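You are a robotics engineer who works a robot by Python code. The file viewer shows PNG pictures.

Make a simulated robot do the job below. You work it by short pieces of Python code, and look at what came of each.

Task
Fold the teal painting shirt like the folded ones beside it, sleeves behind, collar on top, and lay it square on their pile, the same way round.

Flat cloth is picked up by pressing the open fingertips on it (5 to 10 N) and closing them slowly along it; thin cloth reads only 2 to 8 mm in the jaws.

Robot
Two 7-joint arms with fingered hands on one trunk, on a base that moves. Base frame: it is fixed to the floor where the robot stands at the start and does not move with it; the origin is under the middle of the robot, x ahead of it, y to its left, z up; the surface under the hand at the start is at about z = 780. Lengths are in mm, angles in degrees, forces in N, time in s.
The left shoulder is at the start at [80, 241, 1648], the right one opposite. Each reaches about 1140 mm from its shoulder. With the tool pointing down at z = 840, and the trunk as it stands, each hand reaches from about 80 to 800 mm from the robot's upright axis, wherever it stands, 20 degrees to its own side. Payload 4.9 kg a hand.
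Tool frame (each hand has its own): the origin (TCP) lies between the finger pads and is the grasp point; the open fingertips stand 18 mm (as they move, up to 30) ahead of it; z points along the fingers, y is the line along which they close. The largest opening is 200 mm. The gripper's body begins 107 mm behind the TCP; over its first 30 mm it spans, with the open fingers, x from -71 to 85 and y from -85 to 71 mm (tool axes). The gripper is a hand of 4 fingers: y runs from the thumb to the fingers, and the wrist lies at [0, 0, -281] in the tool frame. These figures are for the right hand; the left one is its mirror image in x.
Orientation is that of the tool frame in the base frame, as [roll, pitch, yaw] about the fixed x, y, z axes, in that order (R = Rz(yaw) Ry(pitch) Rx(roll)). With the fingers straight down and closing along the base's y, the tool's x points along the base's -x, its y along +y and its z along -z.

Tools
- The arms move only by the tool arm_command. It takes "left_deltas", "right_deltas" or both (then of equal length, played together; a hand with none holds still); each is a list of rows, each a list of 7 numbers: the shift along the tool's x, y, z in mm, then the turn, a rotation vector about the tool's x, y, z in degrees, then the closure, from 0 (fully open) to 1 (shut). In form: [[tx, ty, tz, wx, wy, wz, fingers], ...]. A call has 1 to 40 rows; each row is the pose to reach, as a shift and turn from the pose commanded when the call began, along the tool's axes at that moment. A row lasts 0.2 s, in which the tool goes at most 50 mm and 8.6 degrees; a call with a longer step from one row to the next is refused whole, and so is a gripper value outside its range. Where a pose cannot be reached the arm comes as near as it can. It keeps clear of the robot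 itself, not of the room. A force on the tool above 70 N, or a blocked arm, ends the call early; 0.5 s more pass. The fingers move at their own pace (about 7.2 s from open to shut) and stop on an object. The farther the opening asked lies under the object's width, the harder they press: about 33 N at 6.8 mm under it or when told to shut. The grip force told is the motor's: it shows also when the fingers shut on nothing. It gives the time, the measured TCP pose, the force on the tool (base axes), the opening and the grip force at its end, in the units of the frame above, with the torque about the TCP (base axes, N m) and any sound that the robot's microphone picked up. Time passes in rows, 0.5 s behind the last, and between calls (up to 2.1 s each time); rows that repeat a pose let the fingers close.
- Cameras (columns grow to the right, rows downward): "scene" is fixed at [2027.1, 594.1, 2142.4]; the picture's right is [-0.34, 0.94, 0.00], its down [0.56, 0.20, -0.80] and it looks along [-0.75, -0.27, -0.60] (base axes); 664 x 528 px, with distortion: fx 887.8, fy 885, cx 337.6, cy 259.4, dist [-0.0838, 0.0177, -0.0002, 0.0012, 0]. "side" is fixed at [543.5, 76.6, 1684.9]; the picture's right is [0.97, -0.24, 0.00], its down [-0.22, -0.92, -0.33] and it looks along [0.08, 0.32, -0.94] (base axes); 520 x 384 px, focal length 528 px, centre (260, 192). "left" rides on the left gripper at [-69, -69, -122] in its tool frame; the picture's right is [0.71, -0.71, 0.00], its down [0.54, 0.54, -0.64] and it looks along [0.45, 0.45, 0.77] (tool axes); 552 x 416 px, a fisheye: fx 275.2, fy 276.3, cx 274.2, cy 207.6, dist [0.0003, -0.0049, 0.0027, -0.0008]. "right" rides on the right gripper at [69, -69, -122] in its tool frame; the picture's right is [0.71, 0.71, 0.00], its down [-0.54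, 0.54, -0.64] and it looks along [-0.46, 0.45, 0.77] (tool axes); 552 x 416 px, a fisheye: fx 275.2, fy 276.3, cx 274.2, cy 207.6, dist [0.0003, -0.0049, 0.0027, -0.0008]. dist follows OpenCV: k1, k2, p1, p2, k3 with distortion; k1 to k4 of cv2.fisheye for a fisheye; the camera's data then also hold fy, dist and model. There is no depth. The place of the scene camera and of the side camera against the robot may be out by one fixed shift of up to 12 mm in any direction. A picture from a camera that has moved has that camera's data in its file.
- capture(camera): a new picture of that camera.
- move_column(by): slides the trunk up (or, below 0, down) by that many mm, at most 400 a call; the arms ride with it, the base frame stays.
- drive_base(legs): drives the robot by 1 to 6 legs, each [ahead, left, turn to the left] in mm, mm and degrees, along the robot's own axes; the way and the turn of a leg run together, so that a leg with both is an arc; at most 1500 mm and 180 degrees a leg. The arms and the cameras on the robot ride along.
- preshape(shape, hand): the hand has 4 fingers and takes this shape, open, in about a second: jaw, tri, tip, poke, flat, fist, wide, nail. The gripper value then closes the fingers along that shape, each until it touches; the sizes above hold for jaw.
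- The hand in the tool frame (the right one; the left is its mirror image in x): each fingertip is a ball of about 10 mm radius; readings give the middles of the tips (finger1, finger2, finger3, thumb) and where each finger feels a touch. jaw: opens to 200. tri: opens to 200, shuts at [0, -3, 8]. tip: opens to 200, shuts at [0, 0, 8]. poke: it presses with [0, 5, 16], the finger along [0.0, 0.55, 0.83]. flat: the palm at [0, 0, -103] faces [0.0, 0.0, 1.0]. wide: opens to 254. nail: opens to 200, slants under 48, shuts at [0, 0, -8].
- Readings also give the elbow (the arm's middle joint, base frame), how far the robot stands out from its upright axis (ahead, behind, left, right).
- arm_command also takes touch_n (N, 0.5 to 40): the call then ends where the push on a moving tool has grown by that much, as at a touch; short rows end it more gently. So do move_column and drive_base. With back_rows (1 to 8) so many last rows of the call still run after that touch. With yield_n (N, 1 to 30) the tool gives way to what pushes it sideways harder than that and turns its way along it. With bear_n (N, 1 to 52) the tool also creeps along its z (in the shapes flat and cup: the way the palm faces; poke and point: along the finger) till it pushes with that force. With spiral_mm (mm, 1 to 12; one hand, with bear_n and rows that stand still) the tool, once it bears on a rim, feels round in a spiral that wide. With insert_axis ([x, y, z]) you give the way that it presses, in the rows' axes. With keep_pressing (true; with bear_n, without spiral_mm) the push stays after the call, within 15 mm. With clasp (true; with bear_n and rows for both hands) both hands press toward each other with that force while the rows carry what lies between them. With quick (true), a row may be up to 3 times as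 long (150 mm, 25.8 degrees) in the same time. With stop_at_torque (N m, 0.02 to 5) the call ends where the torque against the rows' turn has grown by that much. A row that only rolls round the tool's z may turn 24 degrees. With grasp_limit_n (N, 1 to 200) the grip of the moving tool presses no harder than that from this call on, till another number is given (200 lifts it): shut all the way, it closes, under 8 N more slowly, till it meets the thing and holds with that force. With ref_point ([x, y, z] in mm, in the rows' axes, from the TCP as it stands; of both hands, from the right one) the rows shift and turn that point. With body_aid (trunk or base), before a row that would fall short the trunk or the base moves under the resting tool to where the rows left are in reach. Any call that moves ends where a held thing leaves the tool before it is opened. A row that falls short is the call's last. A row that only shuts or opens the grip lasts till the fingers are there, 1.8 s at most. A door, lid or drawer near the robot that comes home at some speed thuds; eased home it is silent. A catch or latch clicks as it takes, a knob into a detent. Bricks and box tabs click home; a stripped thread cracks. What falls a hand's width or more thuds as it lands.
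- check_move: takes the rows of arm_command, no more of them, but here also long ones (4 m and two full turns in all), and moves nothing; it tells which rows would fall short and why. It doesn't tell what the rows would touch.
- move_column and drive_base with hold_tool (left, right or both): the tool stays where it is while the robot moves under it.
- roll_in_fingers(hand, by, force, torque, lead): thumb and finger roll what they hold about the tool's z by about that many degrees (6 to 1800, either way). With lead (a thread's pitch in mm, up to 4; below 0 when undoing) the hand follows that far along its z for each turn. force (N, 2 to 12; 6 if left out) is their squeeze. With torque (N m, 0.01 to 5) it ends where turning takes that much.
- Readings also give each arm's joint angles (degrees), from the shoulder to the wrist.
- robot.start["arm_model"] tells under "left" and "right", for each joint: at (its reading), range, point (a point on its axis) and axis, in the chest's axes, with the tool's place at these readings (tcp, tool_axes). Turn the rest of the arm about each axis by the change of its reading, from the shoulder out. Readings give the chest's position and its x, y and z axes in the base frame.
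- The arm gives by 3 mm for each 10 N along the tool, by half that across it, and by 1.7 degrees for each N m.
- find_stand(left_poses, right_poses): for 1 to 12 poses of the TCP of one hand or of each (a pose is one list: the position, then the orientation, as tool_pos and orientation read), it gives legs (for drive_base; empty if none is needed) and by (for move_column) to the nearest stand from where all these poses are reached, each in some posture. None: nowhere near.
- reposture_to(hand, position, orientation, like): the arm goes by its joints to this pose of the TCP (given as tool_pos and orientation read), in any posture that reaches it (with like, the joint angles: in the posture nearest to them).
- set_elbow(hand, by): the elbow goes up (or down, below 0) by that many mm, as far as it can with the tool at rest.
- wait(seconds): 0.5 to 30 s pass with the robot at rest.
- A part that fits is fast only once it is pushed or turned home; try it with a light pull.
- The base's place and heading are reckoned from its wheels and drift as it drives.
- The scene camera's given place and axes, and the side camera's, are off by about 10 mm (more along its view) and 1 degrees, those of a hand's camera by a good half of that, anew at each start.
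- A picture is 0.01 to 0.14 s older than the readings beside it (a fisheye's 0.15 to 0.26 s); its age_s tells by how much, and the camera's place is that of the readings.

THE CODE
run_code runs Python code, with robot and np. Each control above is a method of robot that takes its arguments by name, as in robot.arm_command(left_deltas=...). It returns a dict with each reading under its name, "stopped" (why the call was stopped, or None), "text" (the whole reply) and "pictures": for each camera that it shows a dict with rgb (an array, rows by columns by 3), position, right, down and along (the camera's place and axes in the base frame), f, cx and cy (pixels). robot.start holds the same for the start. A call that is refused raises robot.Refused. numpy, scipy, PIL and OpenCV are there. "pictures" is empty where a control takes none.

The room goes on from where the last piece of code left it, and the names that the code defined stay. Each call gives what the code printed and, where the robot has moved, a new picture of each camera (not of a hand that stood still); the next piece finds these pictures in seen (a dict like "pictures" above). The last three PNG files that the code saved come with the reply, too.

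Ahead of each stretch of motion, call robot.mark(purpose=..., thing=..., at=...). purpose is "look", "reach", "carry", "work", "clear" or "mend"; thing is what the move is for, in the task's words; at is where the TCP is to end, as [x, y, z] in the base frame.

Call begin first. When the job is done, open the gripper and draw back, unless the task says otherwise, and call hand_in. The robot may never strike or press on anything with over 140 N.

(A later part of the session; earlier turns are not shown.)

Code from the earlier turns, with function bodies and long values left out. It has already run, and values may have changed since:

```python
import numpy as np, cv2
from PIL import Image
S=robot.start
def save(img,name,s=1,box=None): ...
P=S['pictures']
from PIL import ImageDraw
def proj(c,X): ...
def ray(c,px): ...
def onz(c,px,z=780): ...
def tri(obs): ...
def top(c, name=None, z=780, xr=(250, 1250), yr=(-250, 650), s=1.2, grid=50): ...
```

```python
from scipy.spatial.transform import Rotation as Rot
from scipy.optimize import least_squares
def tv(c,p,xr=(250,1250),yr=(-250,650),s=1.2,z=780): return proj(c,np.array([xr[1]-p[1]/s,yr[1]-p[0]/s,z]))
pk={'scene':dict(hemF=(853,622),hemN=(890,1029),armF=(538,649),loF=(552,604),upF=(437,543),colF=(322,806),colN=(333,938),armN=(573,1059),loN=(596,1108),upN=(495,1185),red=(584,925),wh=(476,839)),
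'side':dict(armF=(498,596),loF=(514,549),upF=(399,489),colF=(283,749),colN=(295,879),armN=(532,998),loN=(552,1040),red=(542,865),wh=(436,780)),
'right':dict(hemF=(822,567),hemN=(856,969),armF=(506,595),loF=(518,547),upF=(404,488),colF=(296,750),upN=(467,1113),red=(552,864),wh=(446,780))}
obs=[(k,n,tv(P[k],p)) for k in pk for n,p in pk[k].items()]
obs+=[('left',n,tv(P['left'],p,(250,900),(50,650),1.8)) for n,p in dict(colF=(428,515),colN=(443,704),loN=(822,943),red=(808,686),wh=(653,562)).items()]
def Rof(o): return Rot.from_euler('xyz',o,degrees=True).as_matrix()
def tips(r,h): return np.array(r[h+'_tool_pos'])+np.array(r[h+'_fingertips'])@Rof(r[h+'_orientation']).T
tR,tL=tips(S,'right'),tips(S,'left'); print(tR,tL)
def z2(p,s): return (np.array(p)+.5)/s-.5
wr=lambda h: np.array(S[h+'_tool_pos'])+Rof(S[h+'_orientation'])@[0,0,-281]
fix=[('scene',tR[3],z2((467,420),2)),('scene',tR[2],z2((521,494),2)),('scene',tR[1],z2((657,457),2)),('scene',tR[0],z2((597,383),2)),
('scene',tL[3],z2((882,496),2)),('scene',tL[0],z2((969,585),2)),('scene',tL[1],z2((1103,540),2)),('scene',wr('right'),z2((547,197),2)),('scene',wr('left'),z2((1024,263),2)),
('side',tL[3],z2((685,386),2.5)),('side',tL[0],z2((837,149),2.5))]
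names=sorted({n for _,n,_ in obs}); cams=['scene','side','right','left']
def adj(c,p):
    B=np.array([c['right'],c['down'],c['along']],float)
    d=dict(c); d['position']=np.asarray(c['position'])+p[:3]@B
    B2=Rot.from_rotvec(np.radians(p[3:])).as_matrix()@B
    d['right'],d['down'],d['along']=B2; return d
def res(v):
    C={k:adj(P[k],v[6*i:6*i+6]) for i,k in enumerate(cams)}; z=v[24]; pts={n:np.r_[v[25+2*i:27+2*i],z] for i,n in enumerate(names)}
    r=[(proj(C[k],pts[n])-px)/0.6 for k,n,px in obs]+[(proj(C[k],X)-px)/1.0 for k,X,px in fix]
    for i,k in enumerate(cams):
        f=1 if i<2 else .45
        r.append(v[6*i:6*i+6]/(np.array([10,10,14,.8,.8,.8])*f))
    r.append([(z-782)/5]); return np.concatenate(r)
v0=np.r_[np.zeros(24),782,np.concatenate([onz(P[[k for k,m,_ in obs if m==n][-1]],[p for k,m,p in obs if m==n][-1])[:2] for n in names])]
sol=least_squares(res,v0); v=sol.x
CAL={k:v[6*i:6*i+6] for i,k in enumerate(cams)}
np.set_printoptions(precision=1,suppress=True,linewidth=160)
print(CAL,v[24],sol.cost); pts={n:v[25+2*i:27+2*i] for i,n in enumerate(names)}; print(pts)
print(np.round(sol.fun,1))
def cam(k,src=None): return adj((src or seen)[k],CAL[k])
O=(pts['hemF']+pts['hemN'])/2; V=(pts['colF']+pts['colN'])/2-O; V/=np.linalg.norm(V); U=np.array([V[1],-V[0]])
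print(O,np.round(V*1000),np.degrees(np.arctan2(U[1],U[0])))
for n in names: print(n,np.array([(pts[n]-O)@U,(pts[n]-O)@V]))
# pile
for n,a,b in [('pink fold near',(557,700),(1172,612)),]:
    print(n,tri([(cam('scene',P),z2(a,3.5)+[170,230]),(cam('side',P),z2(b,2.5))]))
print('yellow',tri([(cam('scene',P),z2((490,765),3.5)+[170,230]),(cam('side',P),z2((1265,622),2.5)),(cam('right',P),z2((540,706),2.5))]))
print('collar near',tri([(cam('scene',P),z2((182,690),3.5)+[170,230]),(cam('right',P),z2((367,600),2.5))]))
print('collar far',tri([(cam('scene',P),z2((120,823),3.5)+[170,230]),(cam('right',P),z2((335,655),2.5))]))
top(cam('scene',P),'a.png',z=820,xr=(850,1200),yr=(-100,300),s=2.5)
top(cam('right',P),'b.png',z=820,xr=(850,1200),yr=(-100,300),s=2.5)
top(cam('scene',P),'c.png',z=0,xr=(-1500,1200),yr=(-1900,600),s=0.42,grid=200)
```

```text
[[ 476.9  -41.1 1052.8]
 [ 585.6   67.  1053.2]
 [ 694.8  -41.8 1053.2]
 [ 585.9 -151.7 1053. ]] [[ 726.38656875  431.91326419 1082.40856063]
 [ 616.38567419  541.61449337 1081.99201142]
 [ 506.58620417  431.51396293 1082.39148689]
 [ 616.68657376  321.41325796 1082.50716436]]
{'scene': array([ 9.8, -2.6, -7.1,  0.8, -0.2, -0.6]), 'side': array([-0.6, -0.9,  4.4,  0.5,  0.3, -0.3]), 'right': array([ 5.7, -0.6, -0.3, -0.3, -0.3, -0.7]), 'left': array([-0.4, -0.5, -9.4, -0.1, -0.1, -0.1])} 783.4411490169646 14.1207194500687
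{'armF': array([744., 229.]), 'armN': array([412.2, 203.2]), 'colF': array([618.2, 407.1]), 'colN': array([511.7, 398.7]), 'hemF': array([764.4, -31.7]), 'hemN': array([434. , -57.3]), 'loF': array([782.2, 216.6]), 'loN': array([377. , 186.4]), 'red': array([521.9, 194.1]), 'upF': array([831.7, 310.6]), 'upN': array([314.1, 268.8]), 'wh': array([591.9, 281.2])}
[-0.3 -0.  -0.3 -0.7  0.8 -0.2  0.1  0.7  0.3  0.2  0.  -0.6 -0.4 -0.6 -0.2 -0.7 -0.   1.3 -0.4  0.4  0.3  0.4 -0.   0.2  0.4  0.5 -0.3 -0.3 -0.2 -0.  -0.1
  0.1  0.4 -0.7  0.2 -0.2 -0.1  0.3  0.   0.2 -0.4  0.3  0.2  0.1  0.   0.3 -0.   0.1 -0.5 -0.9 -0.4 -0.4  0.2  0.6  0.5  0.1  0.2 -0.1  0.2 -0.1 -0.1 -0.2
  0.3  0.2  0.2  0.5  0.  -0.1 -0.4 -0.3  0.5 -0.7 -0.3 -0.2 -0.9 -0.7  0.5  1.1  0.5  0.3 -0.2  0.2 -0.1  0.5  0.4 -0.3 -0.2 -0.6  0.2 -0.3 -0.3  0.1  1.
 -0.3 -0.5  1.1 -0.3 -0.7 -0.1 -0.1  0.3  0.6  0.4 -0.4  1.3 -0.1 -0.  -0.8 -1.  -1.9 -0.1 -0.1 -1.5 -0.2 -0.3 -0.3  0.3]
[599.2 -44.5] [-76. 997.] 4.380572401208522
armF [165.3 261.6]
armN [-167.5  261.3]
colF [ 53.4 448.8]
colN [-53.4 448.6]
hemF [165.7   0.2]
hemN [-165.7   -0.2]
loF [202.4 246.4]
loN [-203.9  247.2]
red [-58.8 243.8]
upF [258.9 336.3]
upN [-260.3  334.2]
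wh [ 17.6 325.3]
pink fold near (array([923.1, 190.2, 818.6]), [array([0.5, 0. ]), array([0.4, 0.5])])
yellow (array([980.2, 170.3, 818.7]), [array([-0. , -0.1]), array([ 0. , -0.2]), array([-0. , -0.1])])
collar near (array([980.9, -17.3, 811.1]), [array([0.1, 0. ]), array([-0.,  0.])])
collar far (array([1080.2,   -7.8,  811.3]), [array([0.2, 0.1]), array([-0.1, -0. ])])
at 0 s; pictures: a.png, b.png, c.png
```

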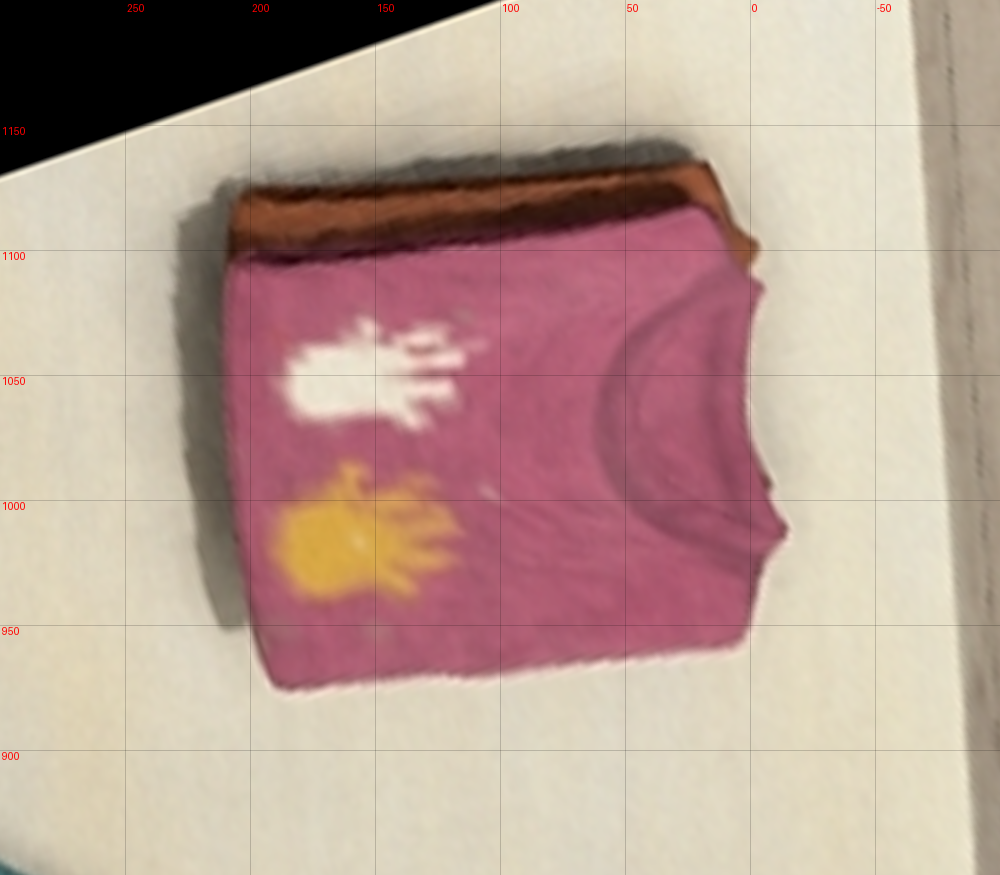

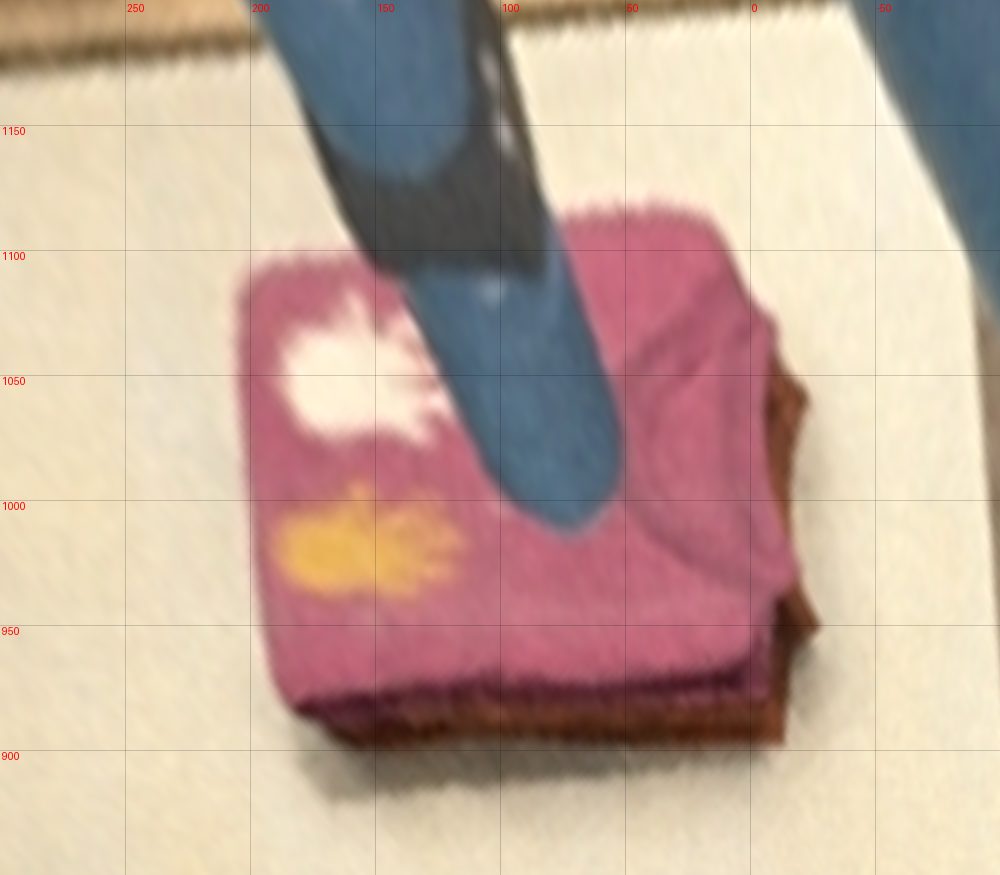

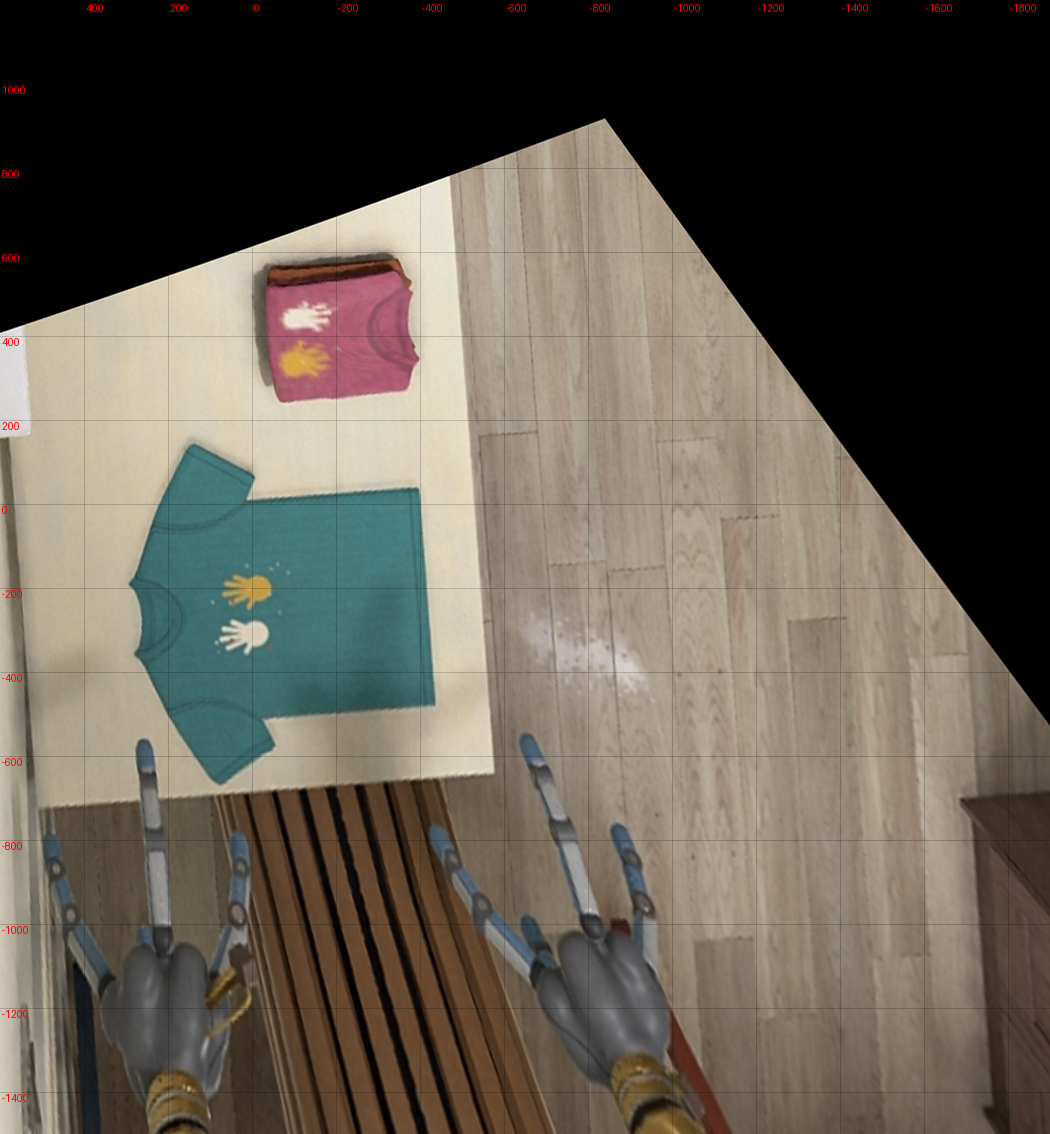

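```python
U3=np.r_[U,0];V3=np.r_[V,0];Z3=np.array([0,0,1.]);O3=np.r_[O,0]
def sp(u,v,z): return O3+u*U3+v*V3+z*Z3
def uvview(c,name,z=783,ur=(-320,320),vr=(-80,520),s=1.8,grid=50,O_=None,U_=None,V_=None,marks=()):
    # picture: up = +u (away from the start place), left = +v (towards the wall)
    O_=O3 if O_ is None else O_;U_=U3 if U_ is None else U_;V_=V3 if V_ is None else V_
    us=np.arange(ur[1],ur[0],-1/s); vs=np.arange(vr[1],vr[0],-1/s); VV,UU=np.meshgrid(vs,us)
    X=O_+UU[...,None]*U_+VV[...,None]*V_+z*Z3; uv=proj(c,X).astype(np.float32)
    im=cv2.remap(np.asarray(c['rgb']).astype(np.uint8),uv[...,0],uv[...,1],cv2.INTER_CUBIC)
    I=Image.fromarray(im); D=ImageDraw.Draw(I,'RGBA')
    for x in range(int(np.ceil(ur[0]/grid))*grid,int(ur[1]),grid):
        D.line([(0,(ur[1]-x)*s),(I.width,(ur[1]-x)*s)],fill=(0,0,0,50)); D.text((2,(ur[1]-x)*s),str(x),fill=(255,0,0,255))
    for y in range(int(np.ceil(vr[0]/grid))*grid,int(vr[1]),grid):
        D.line([((vr[1]-y)*s,0),((vr[1]-y)*s,I.height)],fill=(0,0,0,50)); D.text(((vr[1]-y)*s+2,2),str(y),fill=(255,0,0,255))
    for (a,b) in marks:
        x,y=(vr[1]-b)*s,(ur[1]-a)*s; D.ellipse([x-4,y-4,x+4,y+4],outline=(255,0,0,255))
    if name: I.save(name)
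    return I
def touv(X): X=np.asarray(X); return np.array([(X-O3)@U3,(X-O3)@V3,X[2]])
uvview(cam('side',P),'a.png',marks=[(57,402),(117,402)])
def Rtool(ydir,tiltdir=None,tilt=0):
    y=np.asarray(ydir,float); y=y/np.linalg.norm(y); z=-Z3; R=np.c_[np.cross(y,z),y,z]
    if tilt: # fingers lean to point along tiltdir
        ax=np.cross(z,tiltdir); R=Rot.from_rotvec(ax/np.linalg.norm(ax)*np.radians(tilt)).as_matrix()@R
    return R
CMD={h:(np.array(S[h+'_tool_pos'],float),Rof(S[h+'_orientation'])) for h in('left','right')}
def rows(h,poses):
    p0,R0=CMD[h]
    return [list(map(float,np.r_[R0.T@(p-p0),np.degrees(Rot.from_matrix(R0.T@R).as_rotvec()),g])) for p,R,g in poses]
RA=Rtool(-U3)
for nm,Rr in(('y=-U',Rtool(-U3)),('y=+U',Rtool(U3))):
    L=[(sp(87,402,1000),Rr,.8),(sp(87,402,800),Rr,.8)]; Rg=[(sp(87,22,1000),Rr,.8),(sp(87,22,800),Rr,.8)]
    print(nm,robot.check_move(left_deltas=rows('left',L),right_deltas=rows('right',Rg))['text'])
cs=cam('scene',P)
for y in (470,500,530):
    o,d=ray(cs,(562,165)); print('handle',o+d*(y-o[1])/d[1])
for y in (520,560,600):
    o,d=ray(cs,(519,461)); print('sill',o+d*(y-o[1])/d[1])
print('table corner',onz(cs,(285,244)),onz(cs,(556,286)),onz(cs,(136,527)))
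```

```text
y=-U every row is in reach
left fingertips at the last pose, as now bent (base frame): [[646.0, 472.0, 793.0], [545.0, 354.0, 793.0], [663.0, 253.0, 793.0], [764.0, 371.0, 793.0]]
right fingertips at the last pose, as now bent (base frame): [[692.0, -125.0, 793.0], [575.0, -24.0, 793.0], [675.0, 92.0, 793.0], [793.0, -8.0, 793.0]]
y=+U every row is in reach
left fingertips at the last pose, as now bent (base frame): [[663.0, 253.0, 793.0], [764.0, 371.0, 793.0], [646.0, 472.0, 793.0], [545.0, 354.0, 793.0]]
right fingertips at the last pose, as now bent (base frame): [[675.0, 92.0, 793.0], [792.0, -8.0, 793.0], [692.0, -125.0, 793.0], [574.0, -25.0, 793.0]]
handle [-455.   470.   688.8]
handle [  97.8  500.  1013.9]
handle [ 650.7  530.  1339. ]
sill [ -92.3  520.  -309.1]
sill [908.6 560.  851.4]
sill [1909.5  600.  2011.8]
table corner [ 330.9 -145.9  780. ] [275.9 544.6 780. ] [1232.5  -76.2  780. ]
at 0 s; pictures: scene, side, a.png
```

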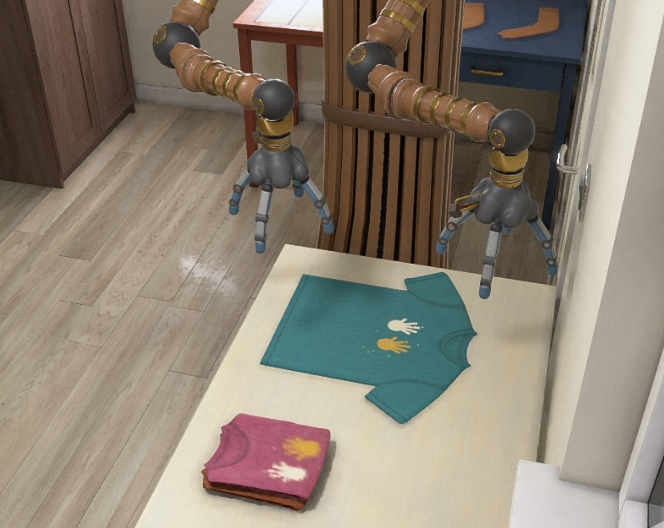

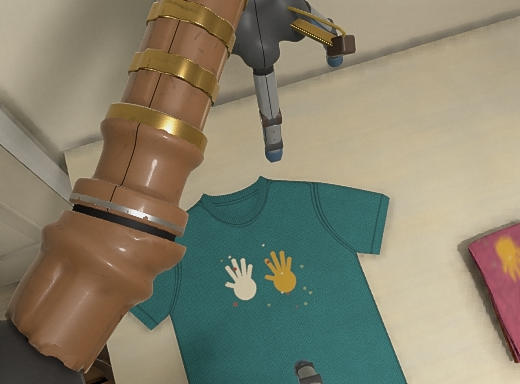

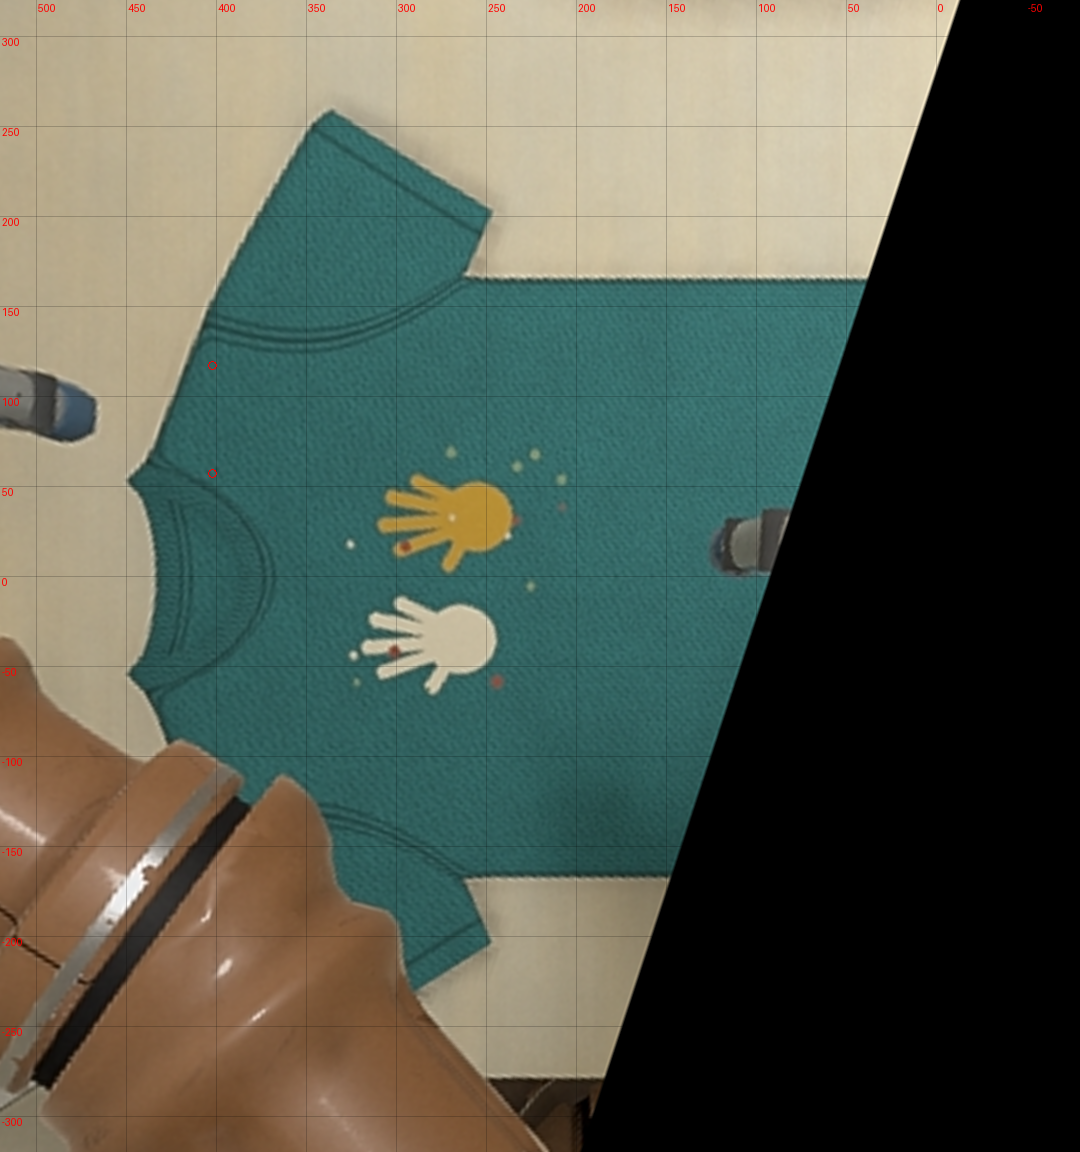

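```python
def show(r,keys=('tool_pos','orientation','ft_force','width','grasp_force','joint angles','elbow')):
    print('t',r['t'],'stopped',r['stopped'])
    for h in('left','right'):
        print(h,' | '.join(f"{k}: {r.get(h+'_'+k)}" for k in keys))
def sync(r,hands=('left','right')):
    for h in hands: CMD[h]=(np.array(r[h+'_tool_pos'],float),Rof(r[h+'_orientation']))
robot.mark(purpose='reach',thing='teal painting shirt',at=list(map(float,sp(87,396,800))))
r=robot.preshape(shape='tip',hand='left'); r=robot.preshape(shape='tip',hand='right')
r=robot.move_column(by=-140); print(r['text']); sync(r)
```

```text
t: 4.0
left_tool_pos: [616.7, 431.4, 951.1]
left_orientation: [179.9, -0.1, 180.0]
left_ft_force: [-0.8, -0.4, -0.8]
left_wrist_torque: [0.09, -0.24, -0.02]
left_width: 199.7
left_grasp_force: 0.0
left_shape: tip
left_fingertips: [[-145.5, 0.1, -12.5], [0.1, 109.9, 8.4], [146.0, -0.3, -12.0], [-0.2, -110.3, 7.5]]
left_joint angles: [-33.9, 46.3, 85.8, 97.9, -46.8, -98.3, 31.1]
left_elbow: [373.0, 93.1, 1202.0]
right_tool_pos: [586.0, -41.6, 922.0]
right_orientation: [180.0, 0.0, -180.0]
right_ft_force: [0.7, 0.6, 1.4]
right_wrist_torque: [-0.15, 0.17, -0.08]
right_width: 199.7
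right_grasp_force: 0.0
right_shape: tip
right_fingertips: [[144.3, -0.2, -13.1], [0.4, 108.6, 8.2], [-144.6, -0.1, -13.5], [0.1, -110.1, 8.4]]
right_joint angles: [35.9, 41.9, -88.4, 99.7, 42.2, -98.1, -30.5]
right_elbow: [347.0, -383.0, 1177.0]
trunk travel left (down, up): [-526.0, 314.0]
robot x, y, heading: [-0.8, -0.1, -0.2]
stands out: [780.0, 300.0, 550.0, 470.0]
chest position: [6.6, -0.2, 1508.5]
chest axes: [[1.0, -0.0001, -0.0043], [0.0001, 1.0, 0.0001], [0.0043, -0.0001, 1.0]]
at 4 s; pictures: scene, right, left, side
```

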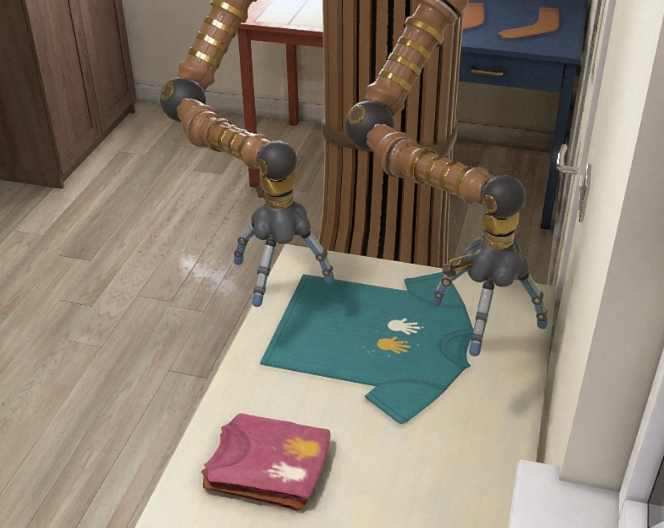

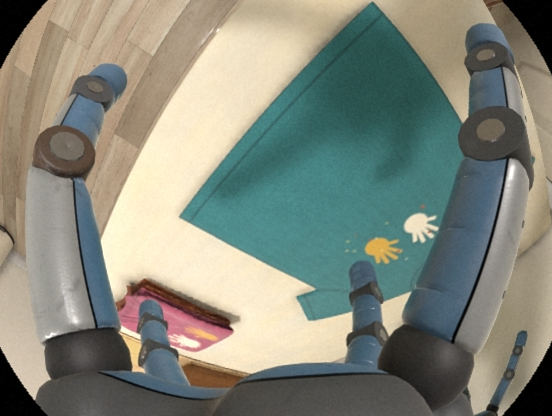

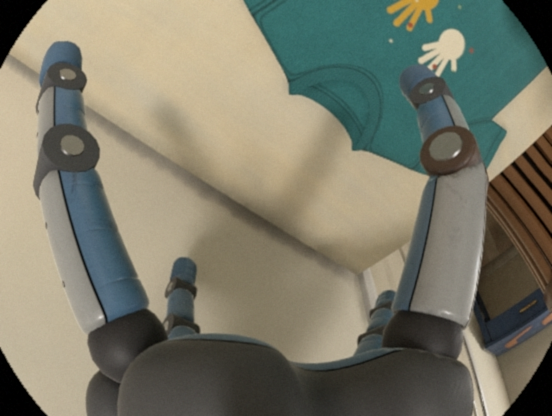

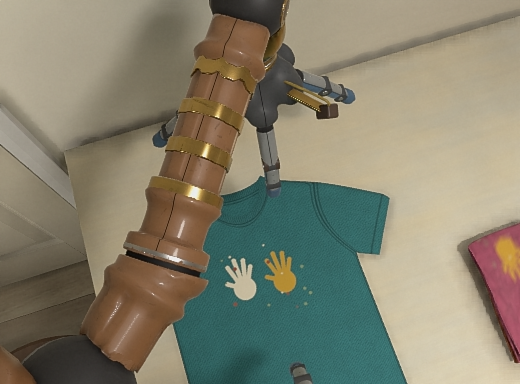

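```python
from scipy.spatial.transform import Slerp
def ease(n): t=np.arange(1,n+1)/n; return t*t*(3-2*t)
def slerp(R0,R1,s): return R0@Rot.from_rotvec(Rot.from_matrix(R0.T@R1).as_rotvec()*s).as_matrix()
def line(h,p1,R1,g,n,start=None):
    p0,R0=start or CMD[h]
    return [(p0+(p1-p0)*s,slerp(R0,R1,s),g) for s in ease(n)]
def go(L=None,R=None,check=False,**kw):
    a={}
    if L is not None: a['left_deltas']=rows('left',L)
    if R is not None: a['right_deltas']=rows('right',R)
    if check: 
        t=robot.check_move(**a)['text']; print(t); return t
    r=robot.arm_command(**a,**kw)
    for h,Q in(('left',L),('right',R)):
        if Q is not None: CMD[h]=(np.array(Q[-1][0],float),Q[-1][1])
    if r['stopped']: print('STOPPED',r['stopped']); 
    return r
RA=Rtool(-U3)
L=line('left',sp(87,396,813),RA,.78,28); R=line('right',sp(87,22,813),RA,.78,28)
t=go(L,R,check=True)
RT=Rtool(-U3,U3,35)
go([(sp(87,396,1000),RA,1),(sp(245,396,1150),RA,1),(sp(-120,396,820),RT,1)],[(sp(87,22,1000),RA,1),(sp(245,22,1150),RA,1),(sp(-120,22,820),RT,1)],check=True)
if t.startswith('every'):
    r=go(L,R); print(r['text'])
```

```text
every row is in reach
left fingertips at the last pose, as now bent (base frame): [[643.0, 503.0, 826.0], [545.0, 349.0, 805.0], [665.0, 212.0, 826.0], [764.0, 365.0, 805.0]]
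right fingertips at the last pose, as now bent (base frame): [[694.0, -161.0, 827.0], [575.0, -24.0, 805.0], [672.0, 129.0, 826.0], [793.0, -8.0, 806.0]]
every row is in reach
left fingertips at the last pose, as now bent (base frame): [[429.0, 486.0, 830.0], [363.0, 335.0, 750.0], [452.0, 195.0, 831.0], [542.0, 349.0, 877.0]]
right fingertips at the last pose, as now bent (base frame): [[480.0, -177.0, 831.0], [393.0, -38.0, 751.0], [458.0, 112.0, 831.0], [571.0, -25.0, 877.0]]
t: 10.5
left_tool_pos: [655.3, 356.7, 812.5]
left_orientation: [180.0, 0.0, -85.6]
left_ft_force: [0.7, -0.7, -1.6]
left_wrist_torque: [0.15, 0.29, 0.1]
left_width: 42.9
left_grasp_force: 0.1
left_shape: tip
left_fingertips: [[-145.5, 0.1, -12.5], [0.0, 32.0, 9.1], [146.0, -0.3, -12.0], [-0.8, -31.7, 8.1]]
left_joint angles: [-35.1, 56.8, 106.5, 80.0, -57.8, -70.7, 128.9]
left_elbow: [404.0, 62.0, 1253.0]
right_tool_pos: [683.3, -15.7, 813.7]
right_orientation: [-180.0, -0.1, -85.7]
right_ft_force: [0.5, 0.6, 0.3]
right_wrist_torque: [-0.1, 0.07, -0.15]
right_width: 43.5
right_grasp_force: 0.0
right_shape: tip
right_fingertips: [[146.1, -0.3, -13.3], [0.3, 31.0, 7.1], [-144.4, 0.8, -11.2], [0.6, -30.6, 7.8]]
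right_joint angles: [18.7, 55.5, -98.1, 68.2, 59.0, -71.3, -127.0]
right_elbow: [439.0, -319.0, 1250.0]
left joints allow a turn about the tool's z of: [340.0, -50.0]
right joints allow a turn about the tool's z of: [330.0, -50.0]
trunk travel left (down, up): [-526.0, 314.0]
robot x, y, heading: [-0.8, -0.1, -0.2]
stands out: [780.0, 300.0, 520.0, 400.0]
chest position: [7.7, -0.1, 1507.8]
chest axes: [[1.0, -0.0001, -0.0051], [0.0001, 1.0, 0.0001], [0.0051, -0.0001, 1.0]]
at 10 s; pictures: scene, right, left, side
```

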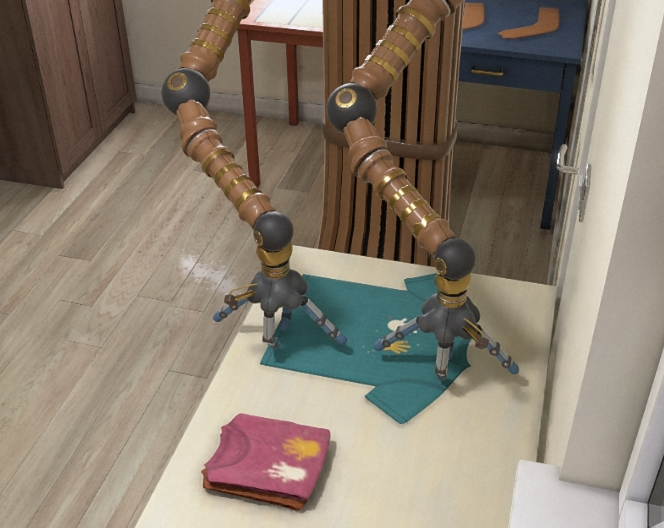

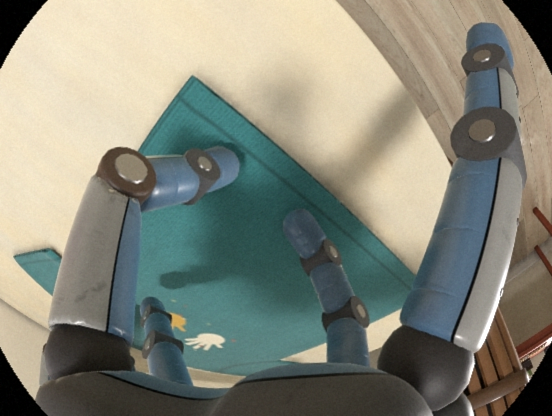

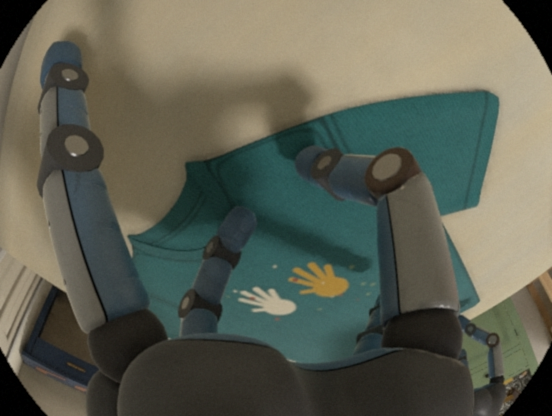

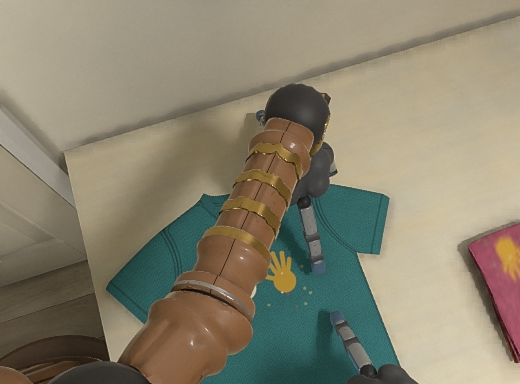

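```python
robot.mark(purpose='reach',thing='teal painting shirt',at=list(map(float,sp(87,396,799))))
st=lambda g:[0,0,0,0,0,0,float(g)]
q=[st(.78)]*9
r=robot.arm_command(left_deltas=q,right_deltas=q,bear_n=7); show(r)
if min(r['left_ft_force'][2],r['right_ft_force'][2])>4:
    q=[st(g) for g in np.linspace(.78,1,12)[1:]]+[st(1)]*2
    r=robot.arm_command(left_deltas=q,right_deltas=q,bear_n=7); print(r['text'])
sync(r)
```

```text
t 12.8 stopped None
left tool_pos: [655.8, 357.2, 800.2] | orientation: [180.0, 0.0, -85.6] | ft_force: [-0.1, 0.5, 5.2] | width: 45.6 | grasp_force: 8.0 | joint angles: [-34.4, 55.9, 106.5, 78.1, -57.5, -69.6, 129.6] | elbow: [402.0, 68.0, 1247.0]
right tool_pos: [682.7, -16.5, 802.6] | orientation: [-180.0, -0.1, -85.7] | ft_force: [0.5, 0.0, 1.8] | width: 43.5 | grasp_force: 0.0 | joint angles: [18.1, 54.8, -98.1, 66.4, 58.8, -70.3, -127.8] | elbow: [437.0, -314.0, 1245.0]
at 13 s; pictures: scene, right, left, side
```

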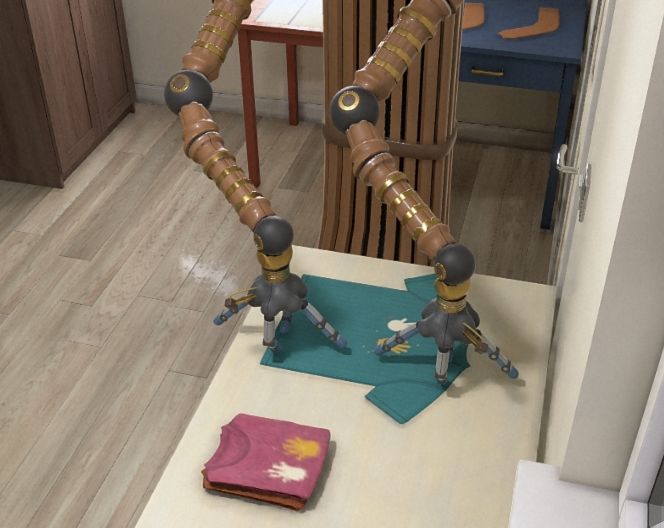

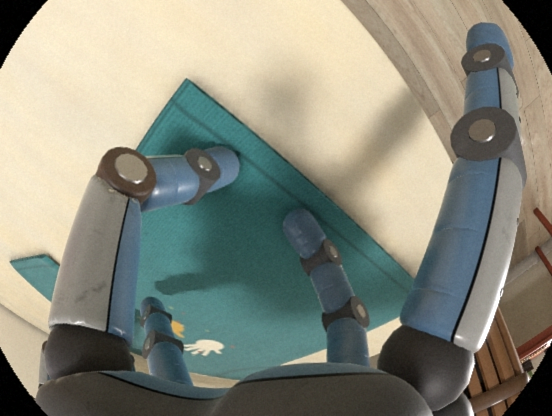

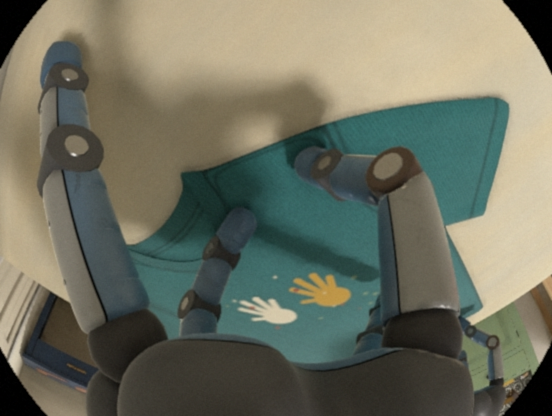

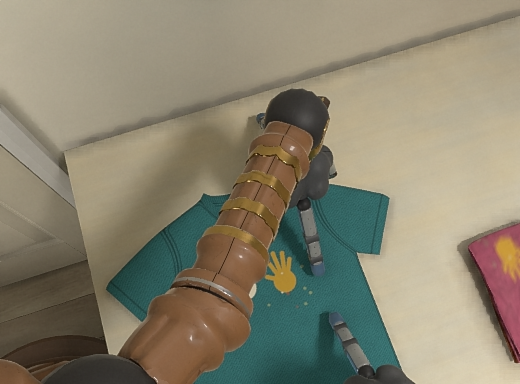

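```python
q=[st(.78)]*6+[st(g) for g in np.linspace(.78,1,12)[1:]]+[st(1)]*2
r=robot.arm_command(left_deltas=q,right_deltas=q,bear_n=7); print(r['text']); sync(r)
```

```text
t: 22.7
left_tool_pos: [655.9, 356.9, 794.0]
left_orientation: [-179.9, -0.3, -85.6]
left_ft_force: [0.3, -1.5, 7.9]
left_mean force: [0.85, -0.55, 6.67]
left_wrist_torque: [-0.25, -0.02, 0.17]
left_width: 16.5
left_grasp_force: 33.6
left_shape: tip
left_fingertips: [[-118.2, -0.5, 5.2], [-0.5, 6.4, 0.2], [119.7, -0.1, 4.2], [-0.2, -6.8, 2.0]]
left_touch: [[-118.0, 1.0, 13.9], -, -, -]
left_joint angles: [-33.9, 55.4, 106.4, 77.0, -57.0, -69.3, 129.9]
left_elbow: [402.0, 72.0, 1244.0]
right_tool_pos: [683.7, -15.8, 795.3]
right_orientation: [-179.8, 0.3, -85.7]
right_ft_force: [-0.1, -0.5, 6.7]
right_mean force: [0.15, -0.08, 6.0]
right_wrist_torque: [0.33, -0.1, -0.08]
right_width: 18.3
right_grasp_force: 33.1
right_shape: tip
right_fingertips: [[115.8, 0.4, 6.6], [0.4, 7.6, 1.7], [-118.9, 0.1, 5.5], [0.5, -9.9, 2.6]]
right_joint angles: [17.5, 54.1, -97.6, 65.0, 58.6, -69.4, -128.6]
right_elbow: [435.0, -310.0, 1241.0]
left joints allow a turn about the tool's z of: [340.0, -50.0]
right joints allow a turn about the tool's z of: [330.0, -40.0]
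trunk travel left (down, up): [-526.0, 314.0]
robot x, y, heading: [-0.8, -0.2, -0.2]
stands out: [780.0, 300.0, 490.0, 390.0]
chest position: [6.1, -0.8, 1507.9]
chest axes: [[1.0, -0.0002, -0.004], [0.0002, 1.0, 0.0005], [0.004, -0.0005, 1.0]]
at 23 s; pictures: scene, right, left, side
```

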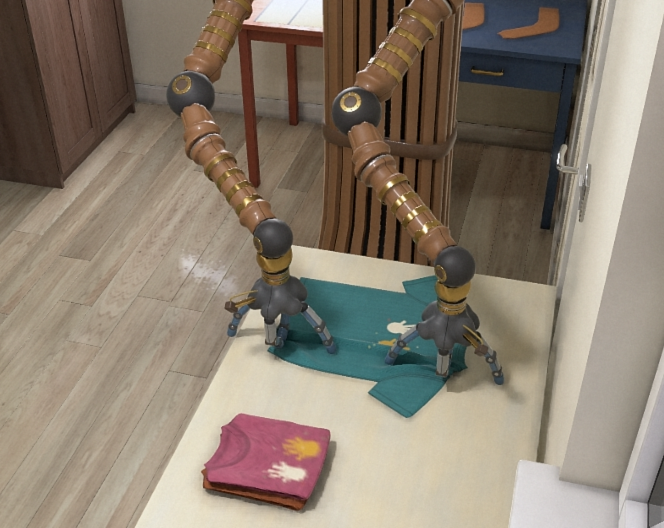

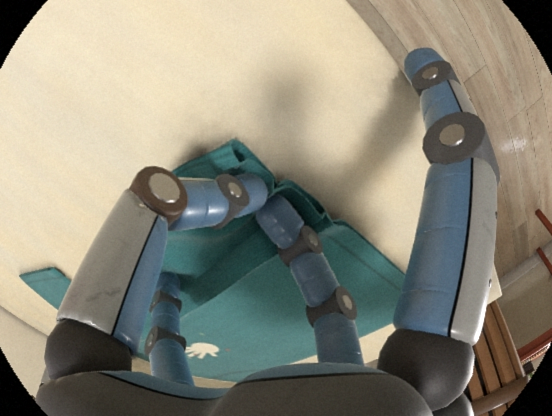

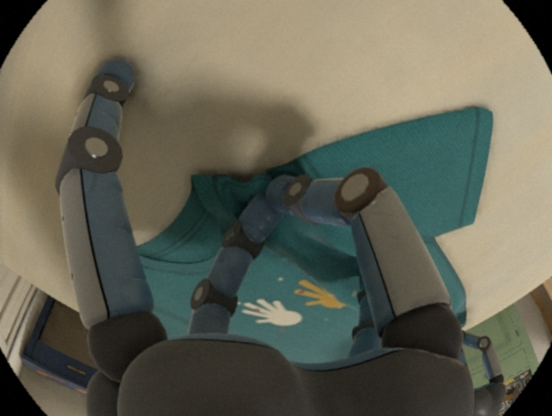

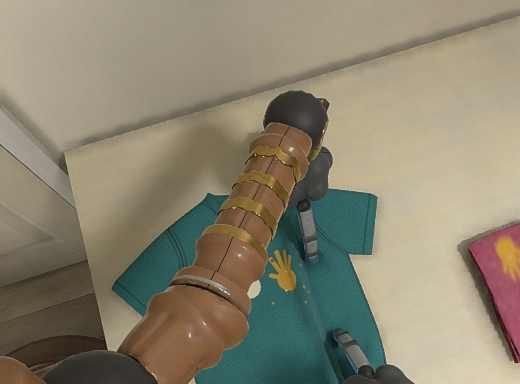

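```python
def zoom(k,name,box,s,gain=1.0,src=None):
    im=np.asarray((src or seen)[k]['rgb']).astype(float)
    im=255*(np.clip(im*gain/255,0,1))**0.75
    save(im,name,s,box)
zoom('right','a.png',(150,110,410,300),5,1.3); zoom('left','b.png',(130,120,390,310),5,1.5); zoom('scene','c.png',(230,260,510,430),5)
```

```text
at 23 s; pictures: a.png, b.png, c.png
```

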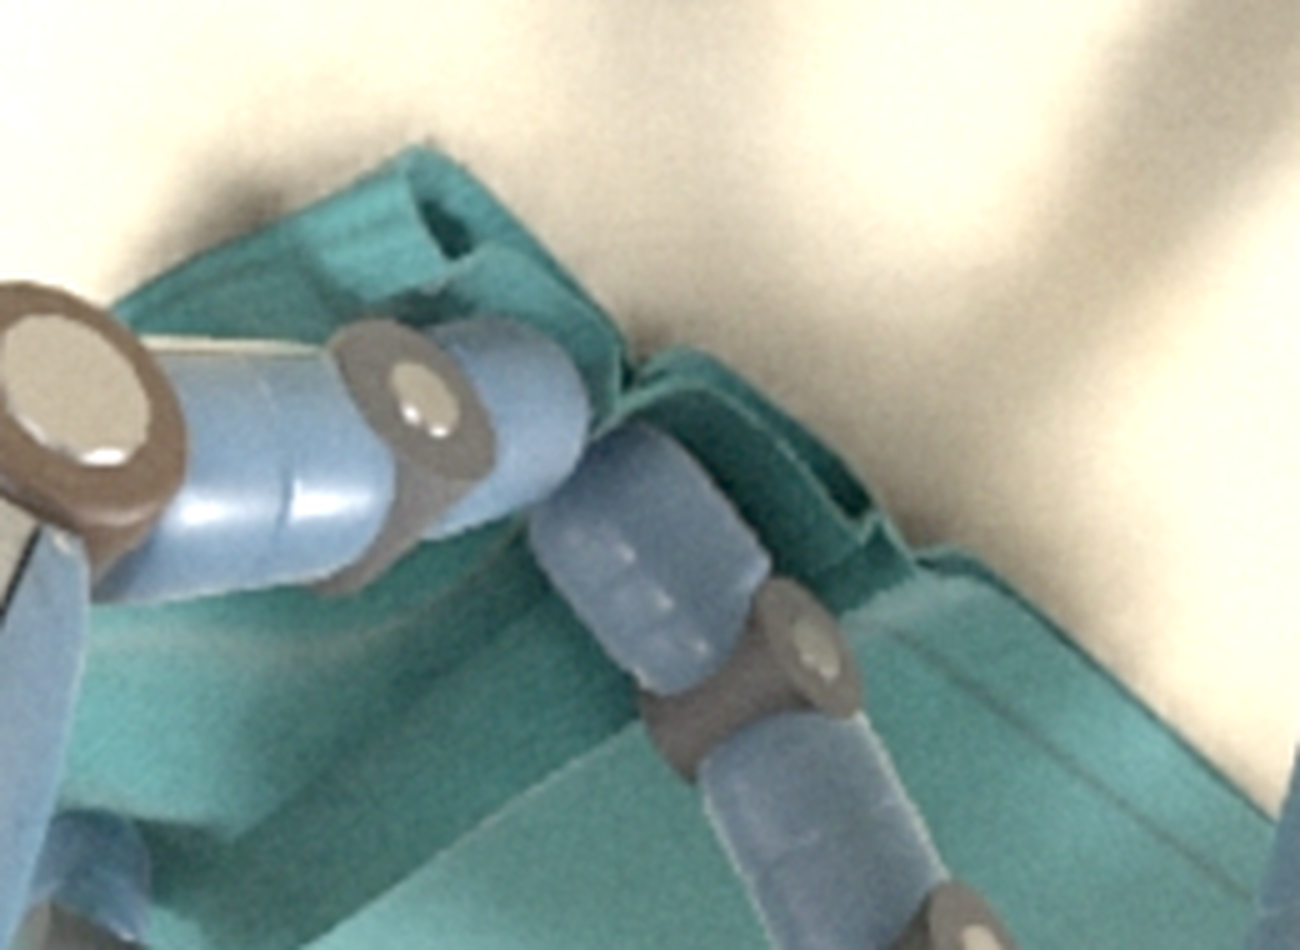

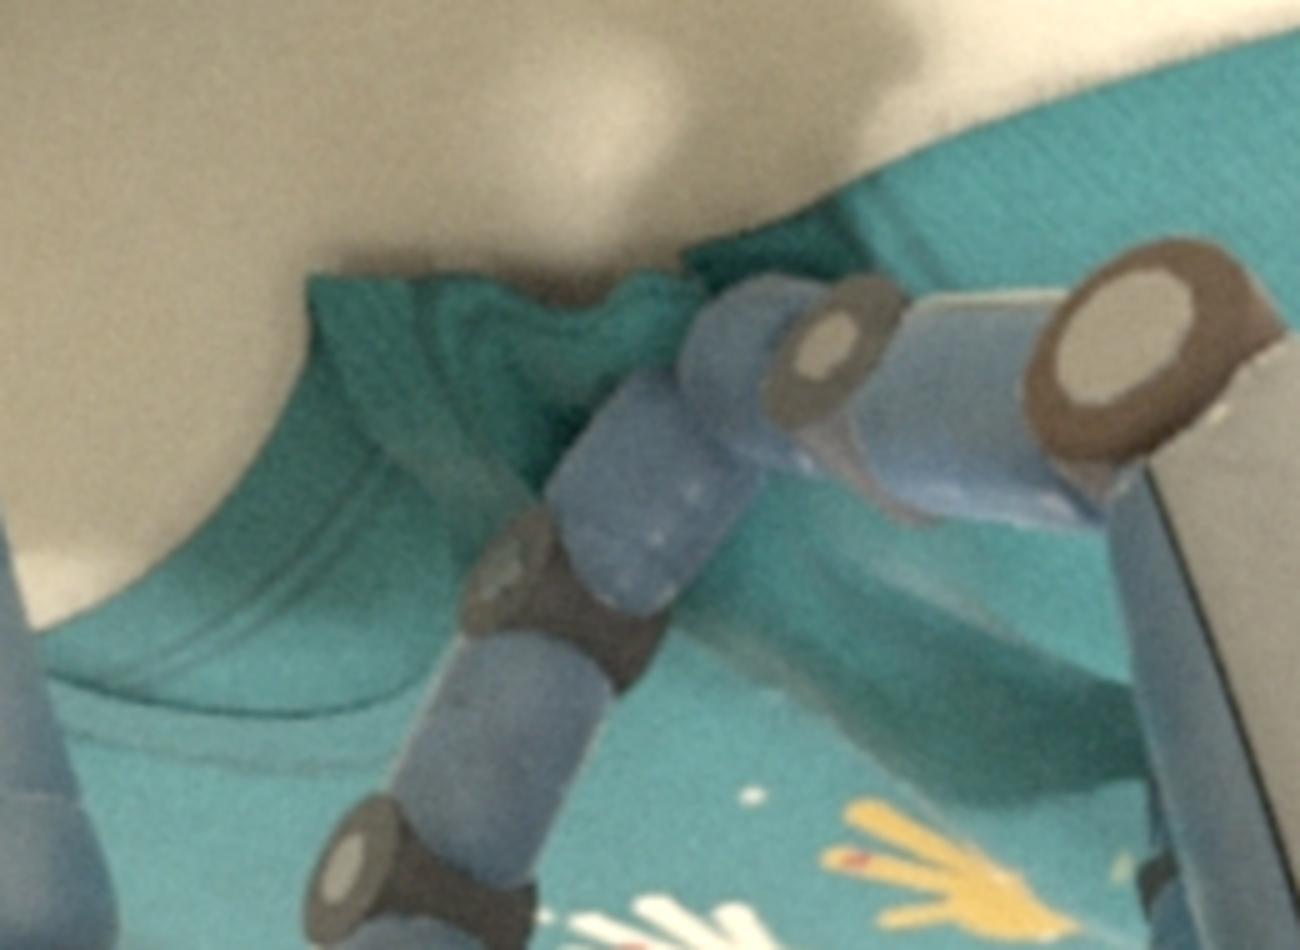

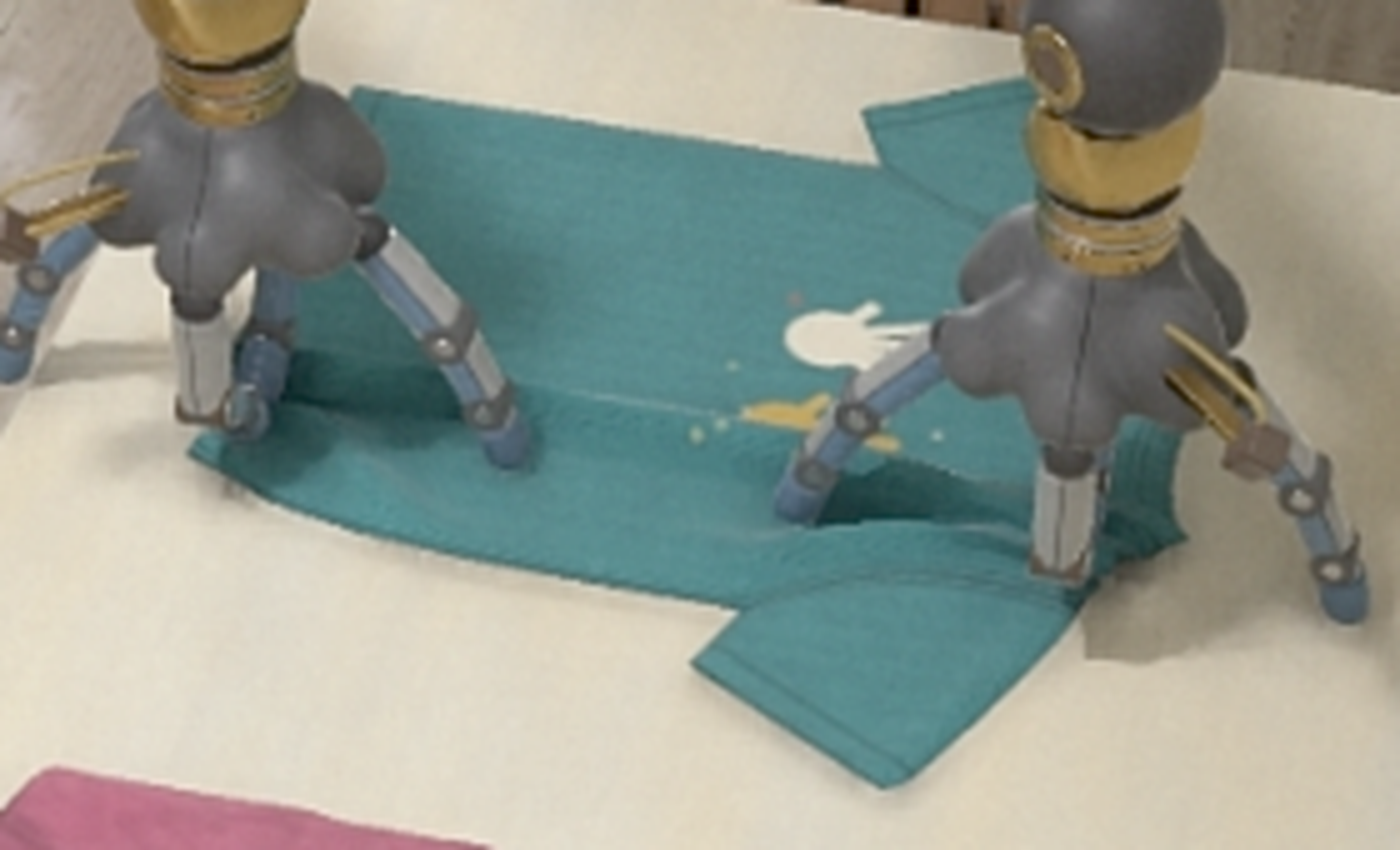

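```python
robot.mark(purpose='work',thing='teal painting shirt',at=list(map(float,sp(87,396,890))))
L=line('left',sp(87,396,890),RA,1,10); R=line('right',sp(87,22,890),RA,1,10)
r=go(L,R); show(r,('tool_pos','ft_force','width','grasp_force','fingertips'))
for k in('left','right','scene'): seen[k]=robot.capture(camera=k)['pictures'][k]
zoom('right','a.png',(100,90,460,350),3.5,1.3); zoom('left','b.png',(100,90,460,350),3.5,1.5); zoom('scene','c.png',(230,240,530,430),4.5)
```

```text
STOPPED stopped in row 9 (left hand): the held thing left the tool; the commanded pose is now the measured one
t 24.6 stopped stopped in row 9 (left hand): the held thing left the tool; the commanded pose is now the measured one
left tool_pos: [655.1, 355.9, 877.2] | ft_force: [-0.8, -1.5, -2.3] | width: 9.6 | grasp_force: 0.0 | fingertips: [[-141.0, -0.4, -9.7], [0.0, 11.7, 6.5], [139.5, -0.3, -7.8], [0.2, -13.3, 7.1]]
right tool_pos: [683.8, -16.3, 878.0] | ft_force: [1.2, -0.1, 1.0] | width: 18.1 | grasp_force: 32.9 | fingertips: [[115.8, 0.4, 6.6], [0.4, 7.6, 1.7], [-115.4, -0.6, 6.3], [0.5, -9.9, 2.6]]
at 25 s; pictures: scene, right, left, side, a.png, b.png, c.png
```

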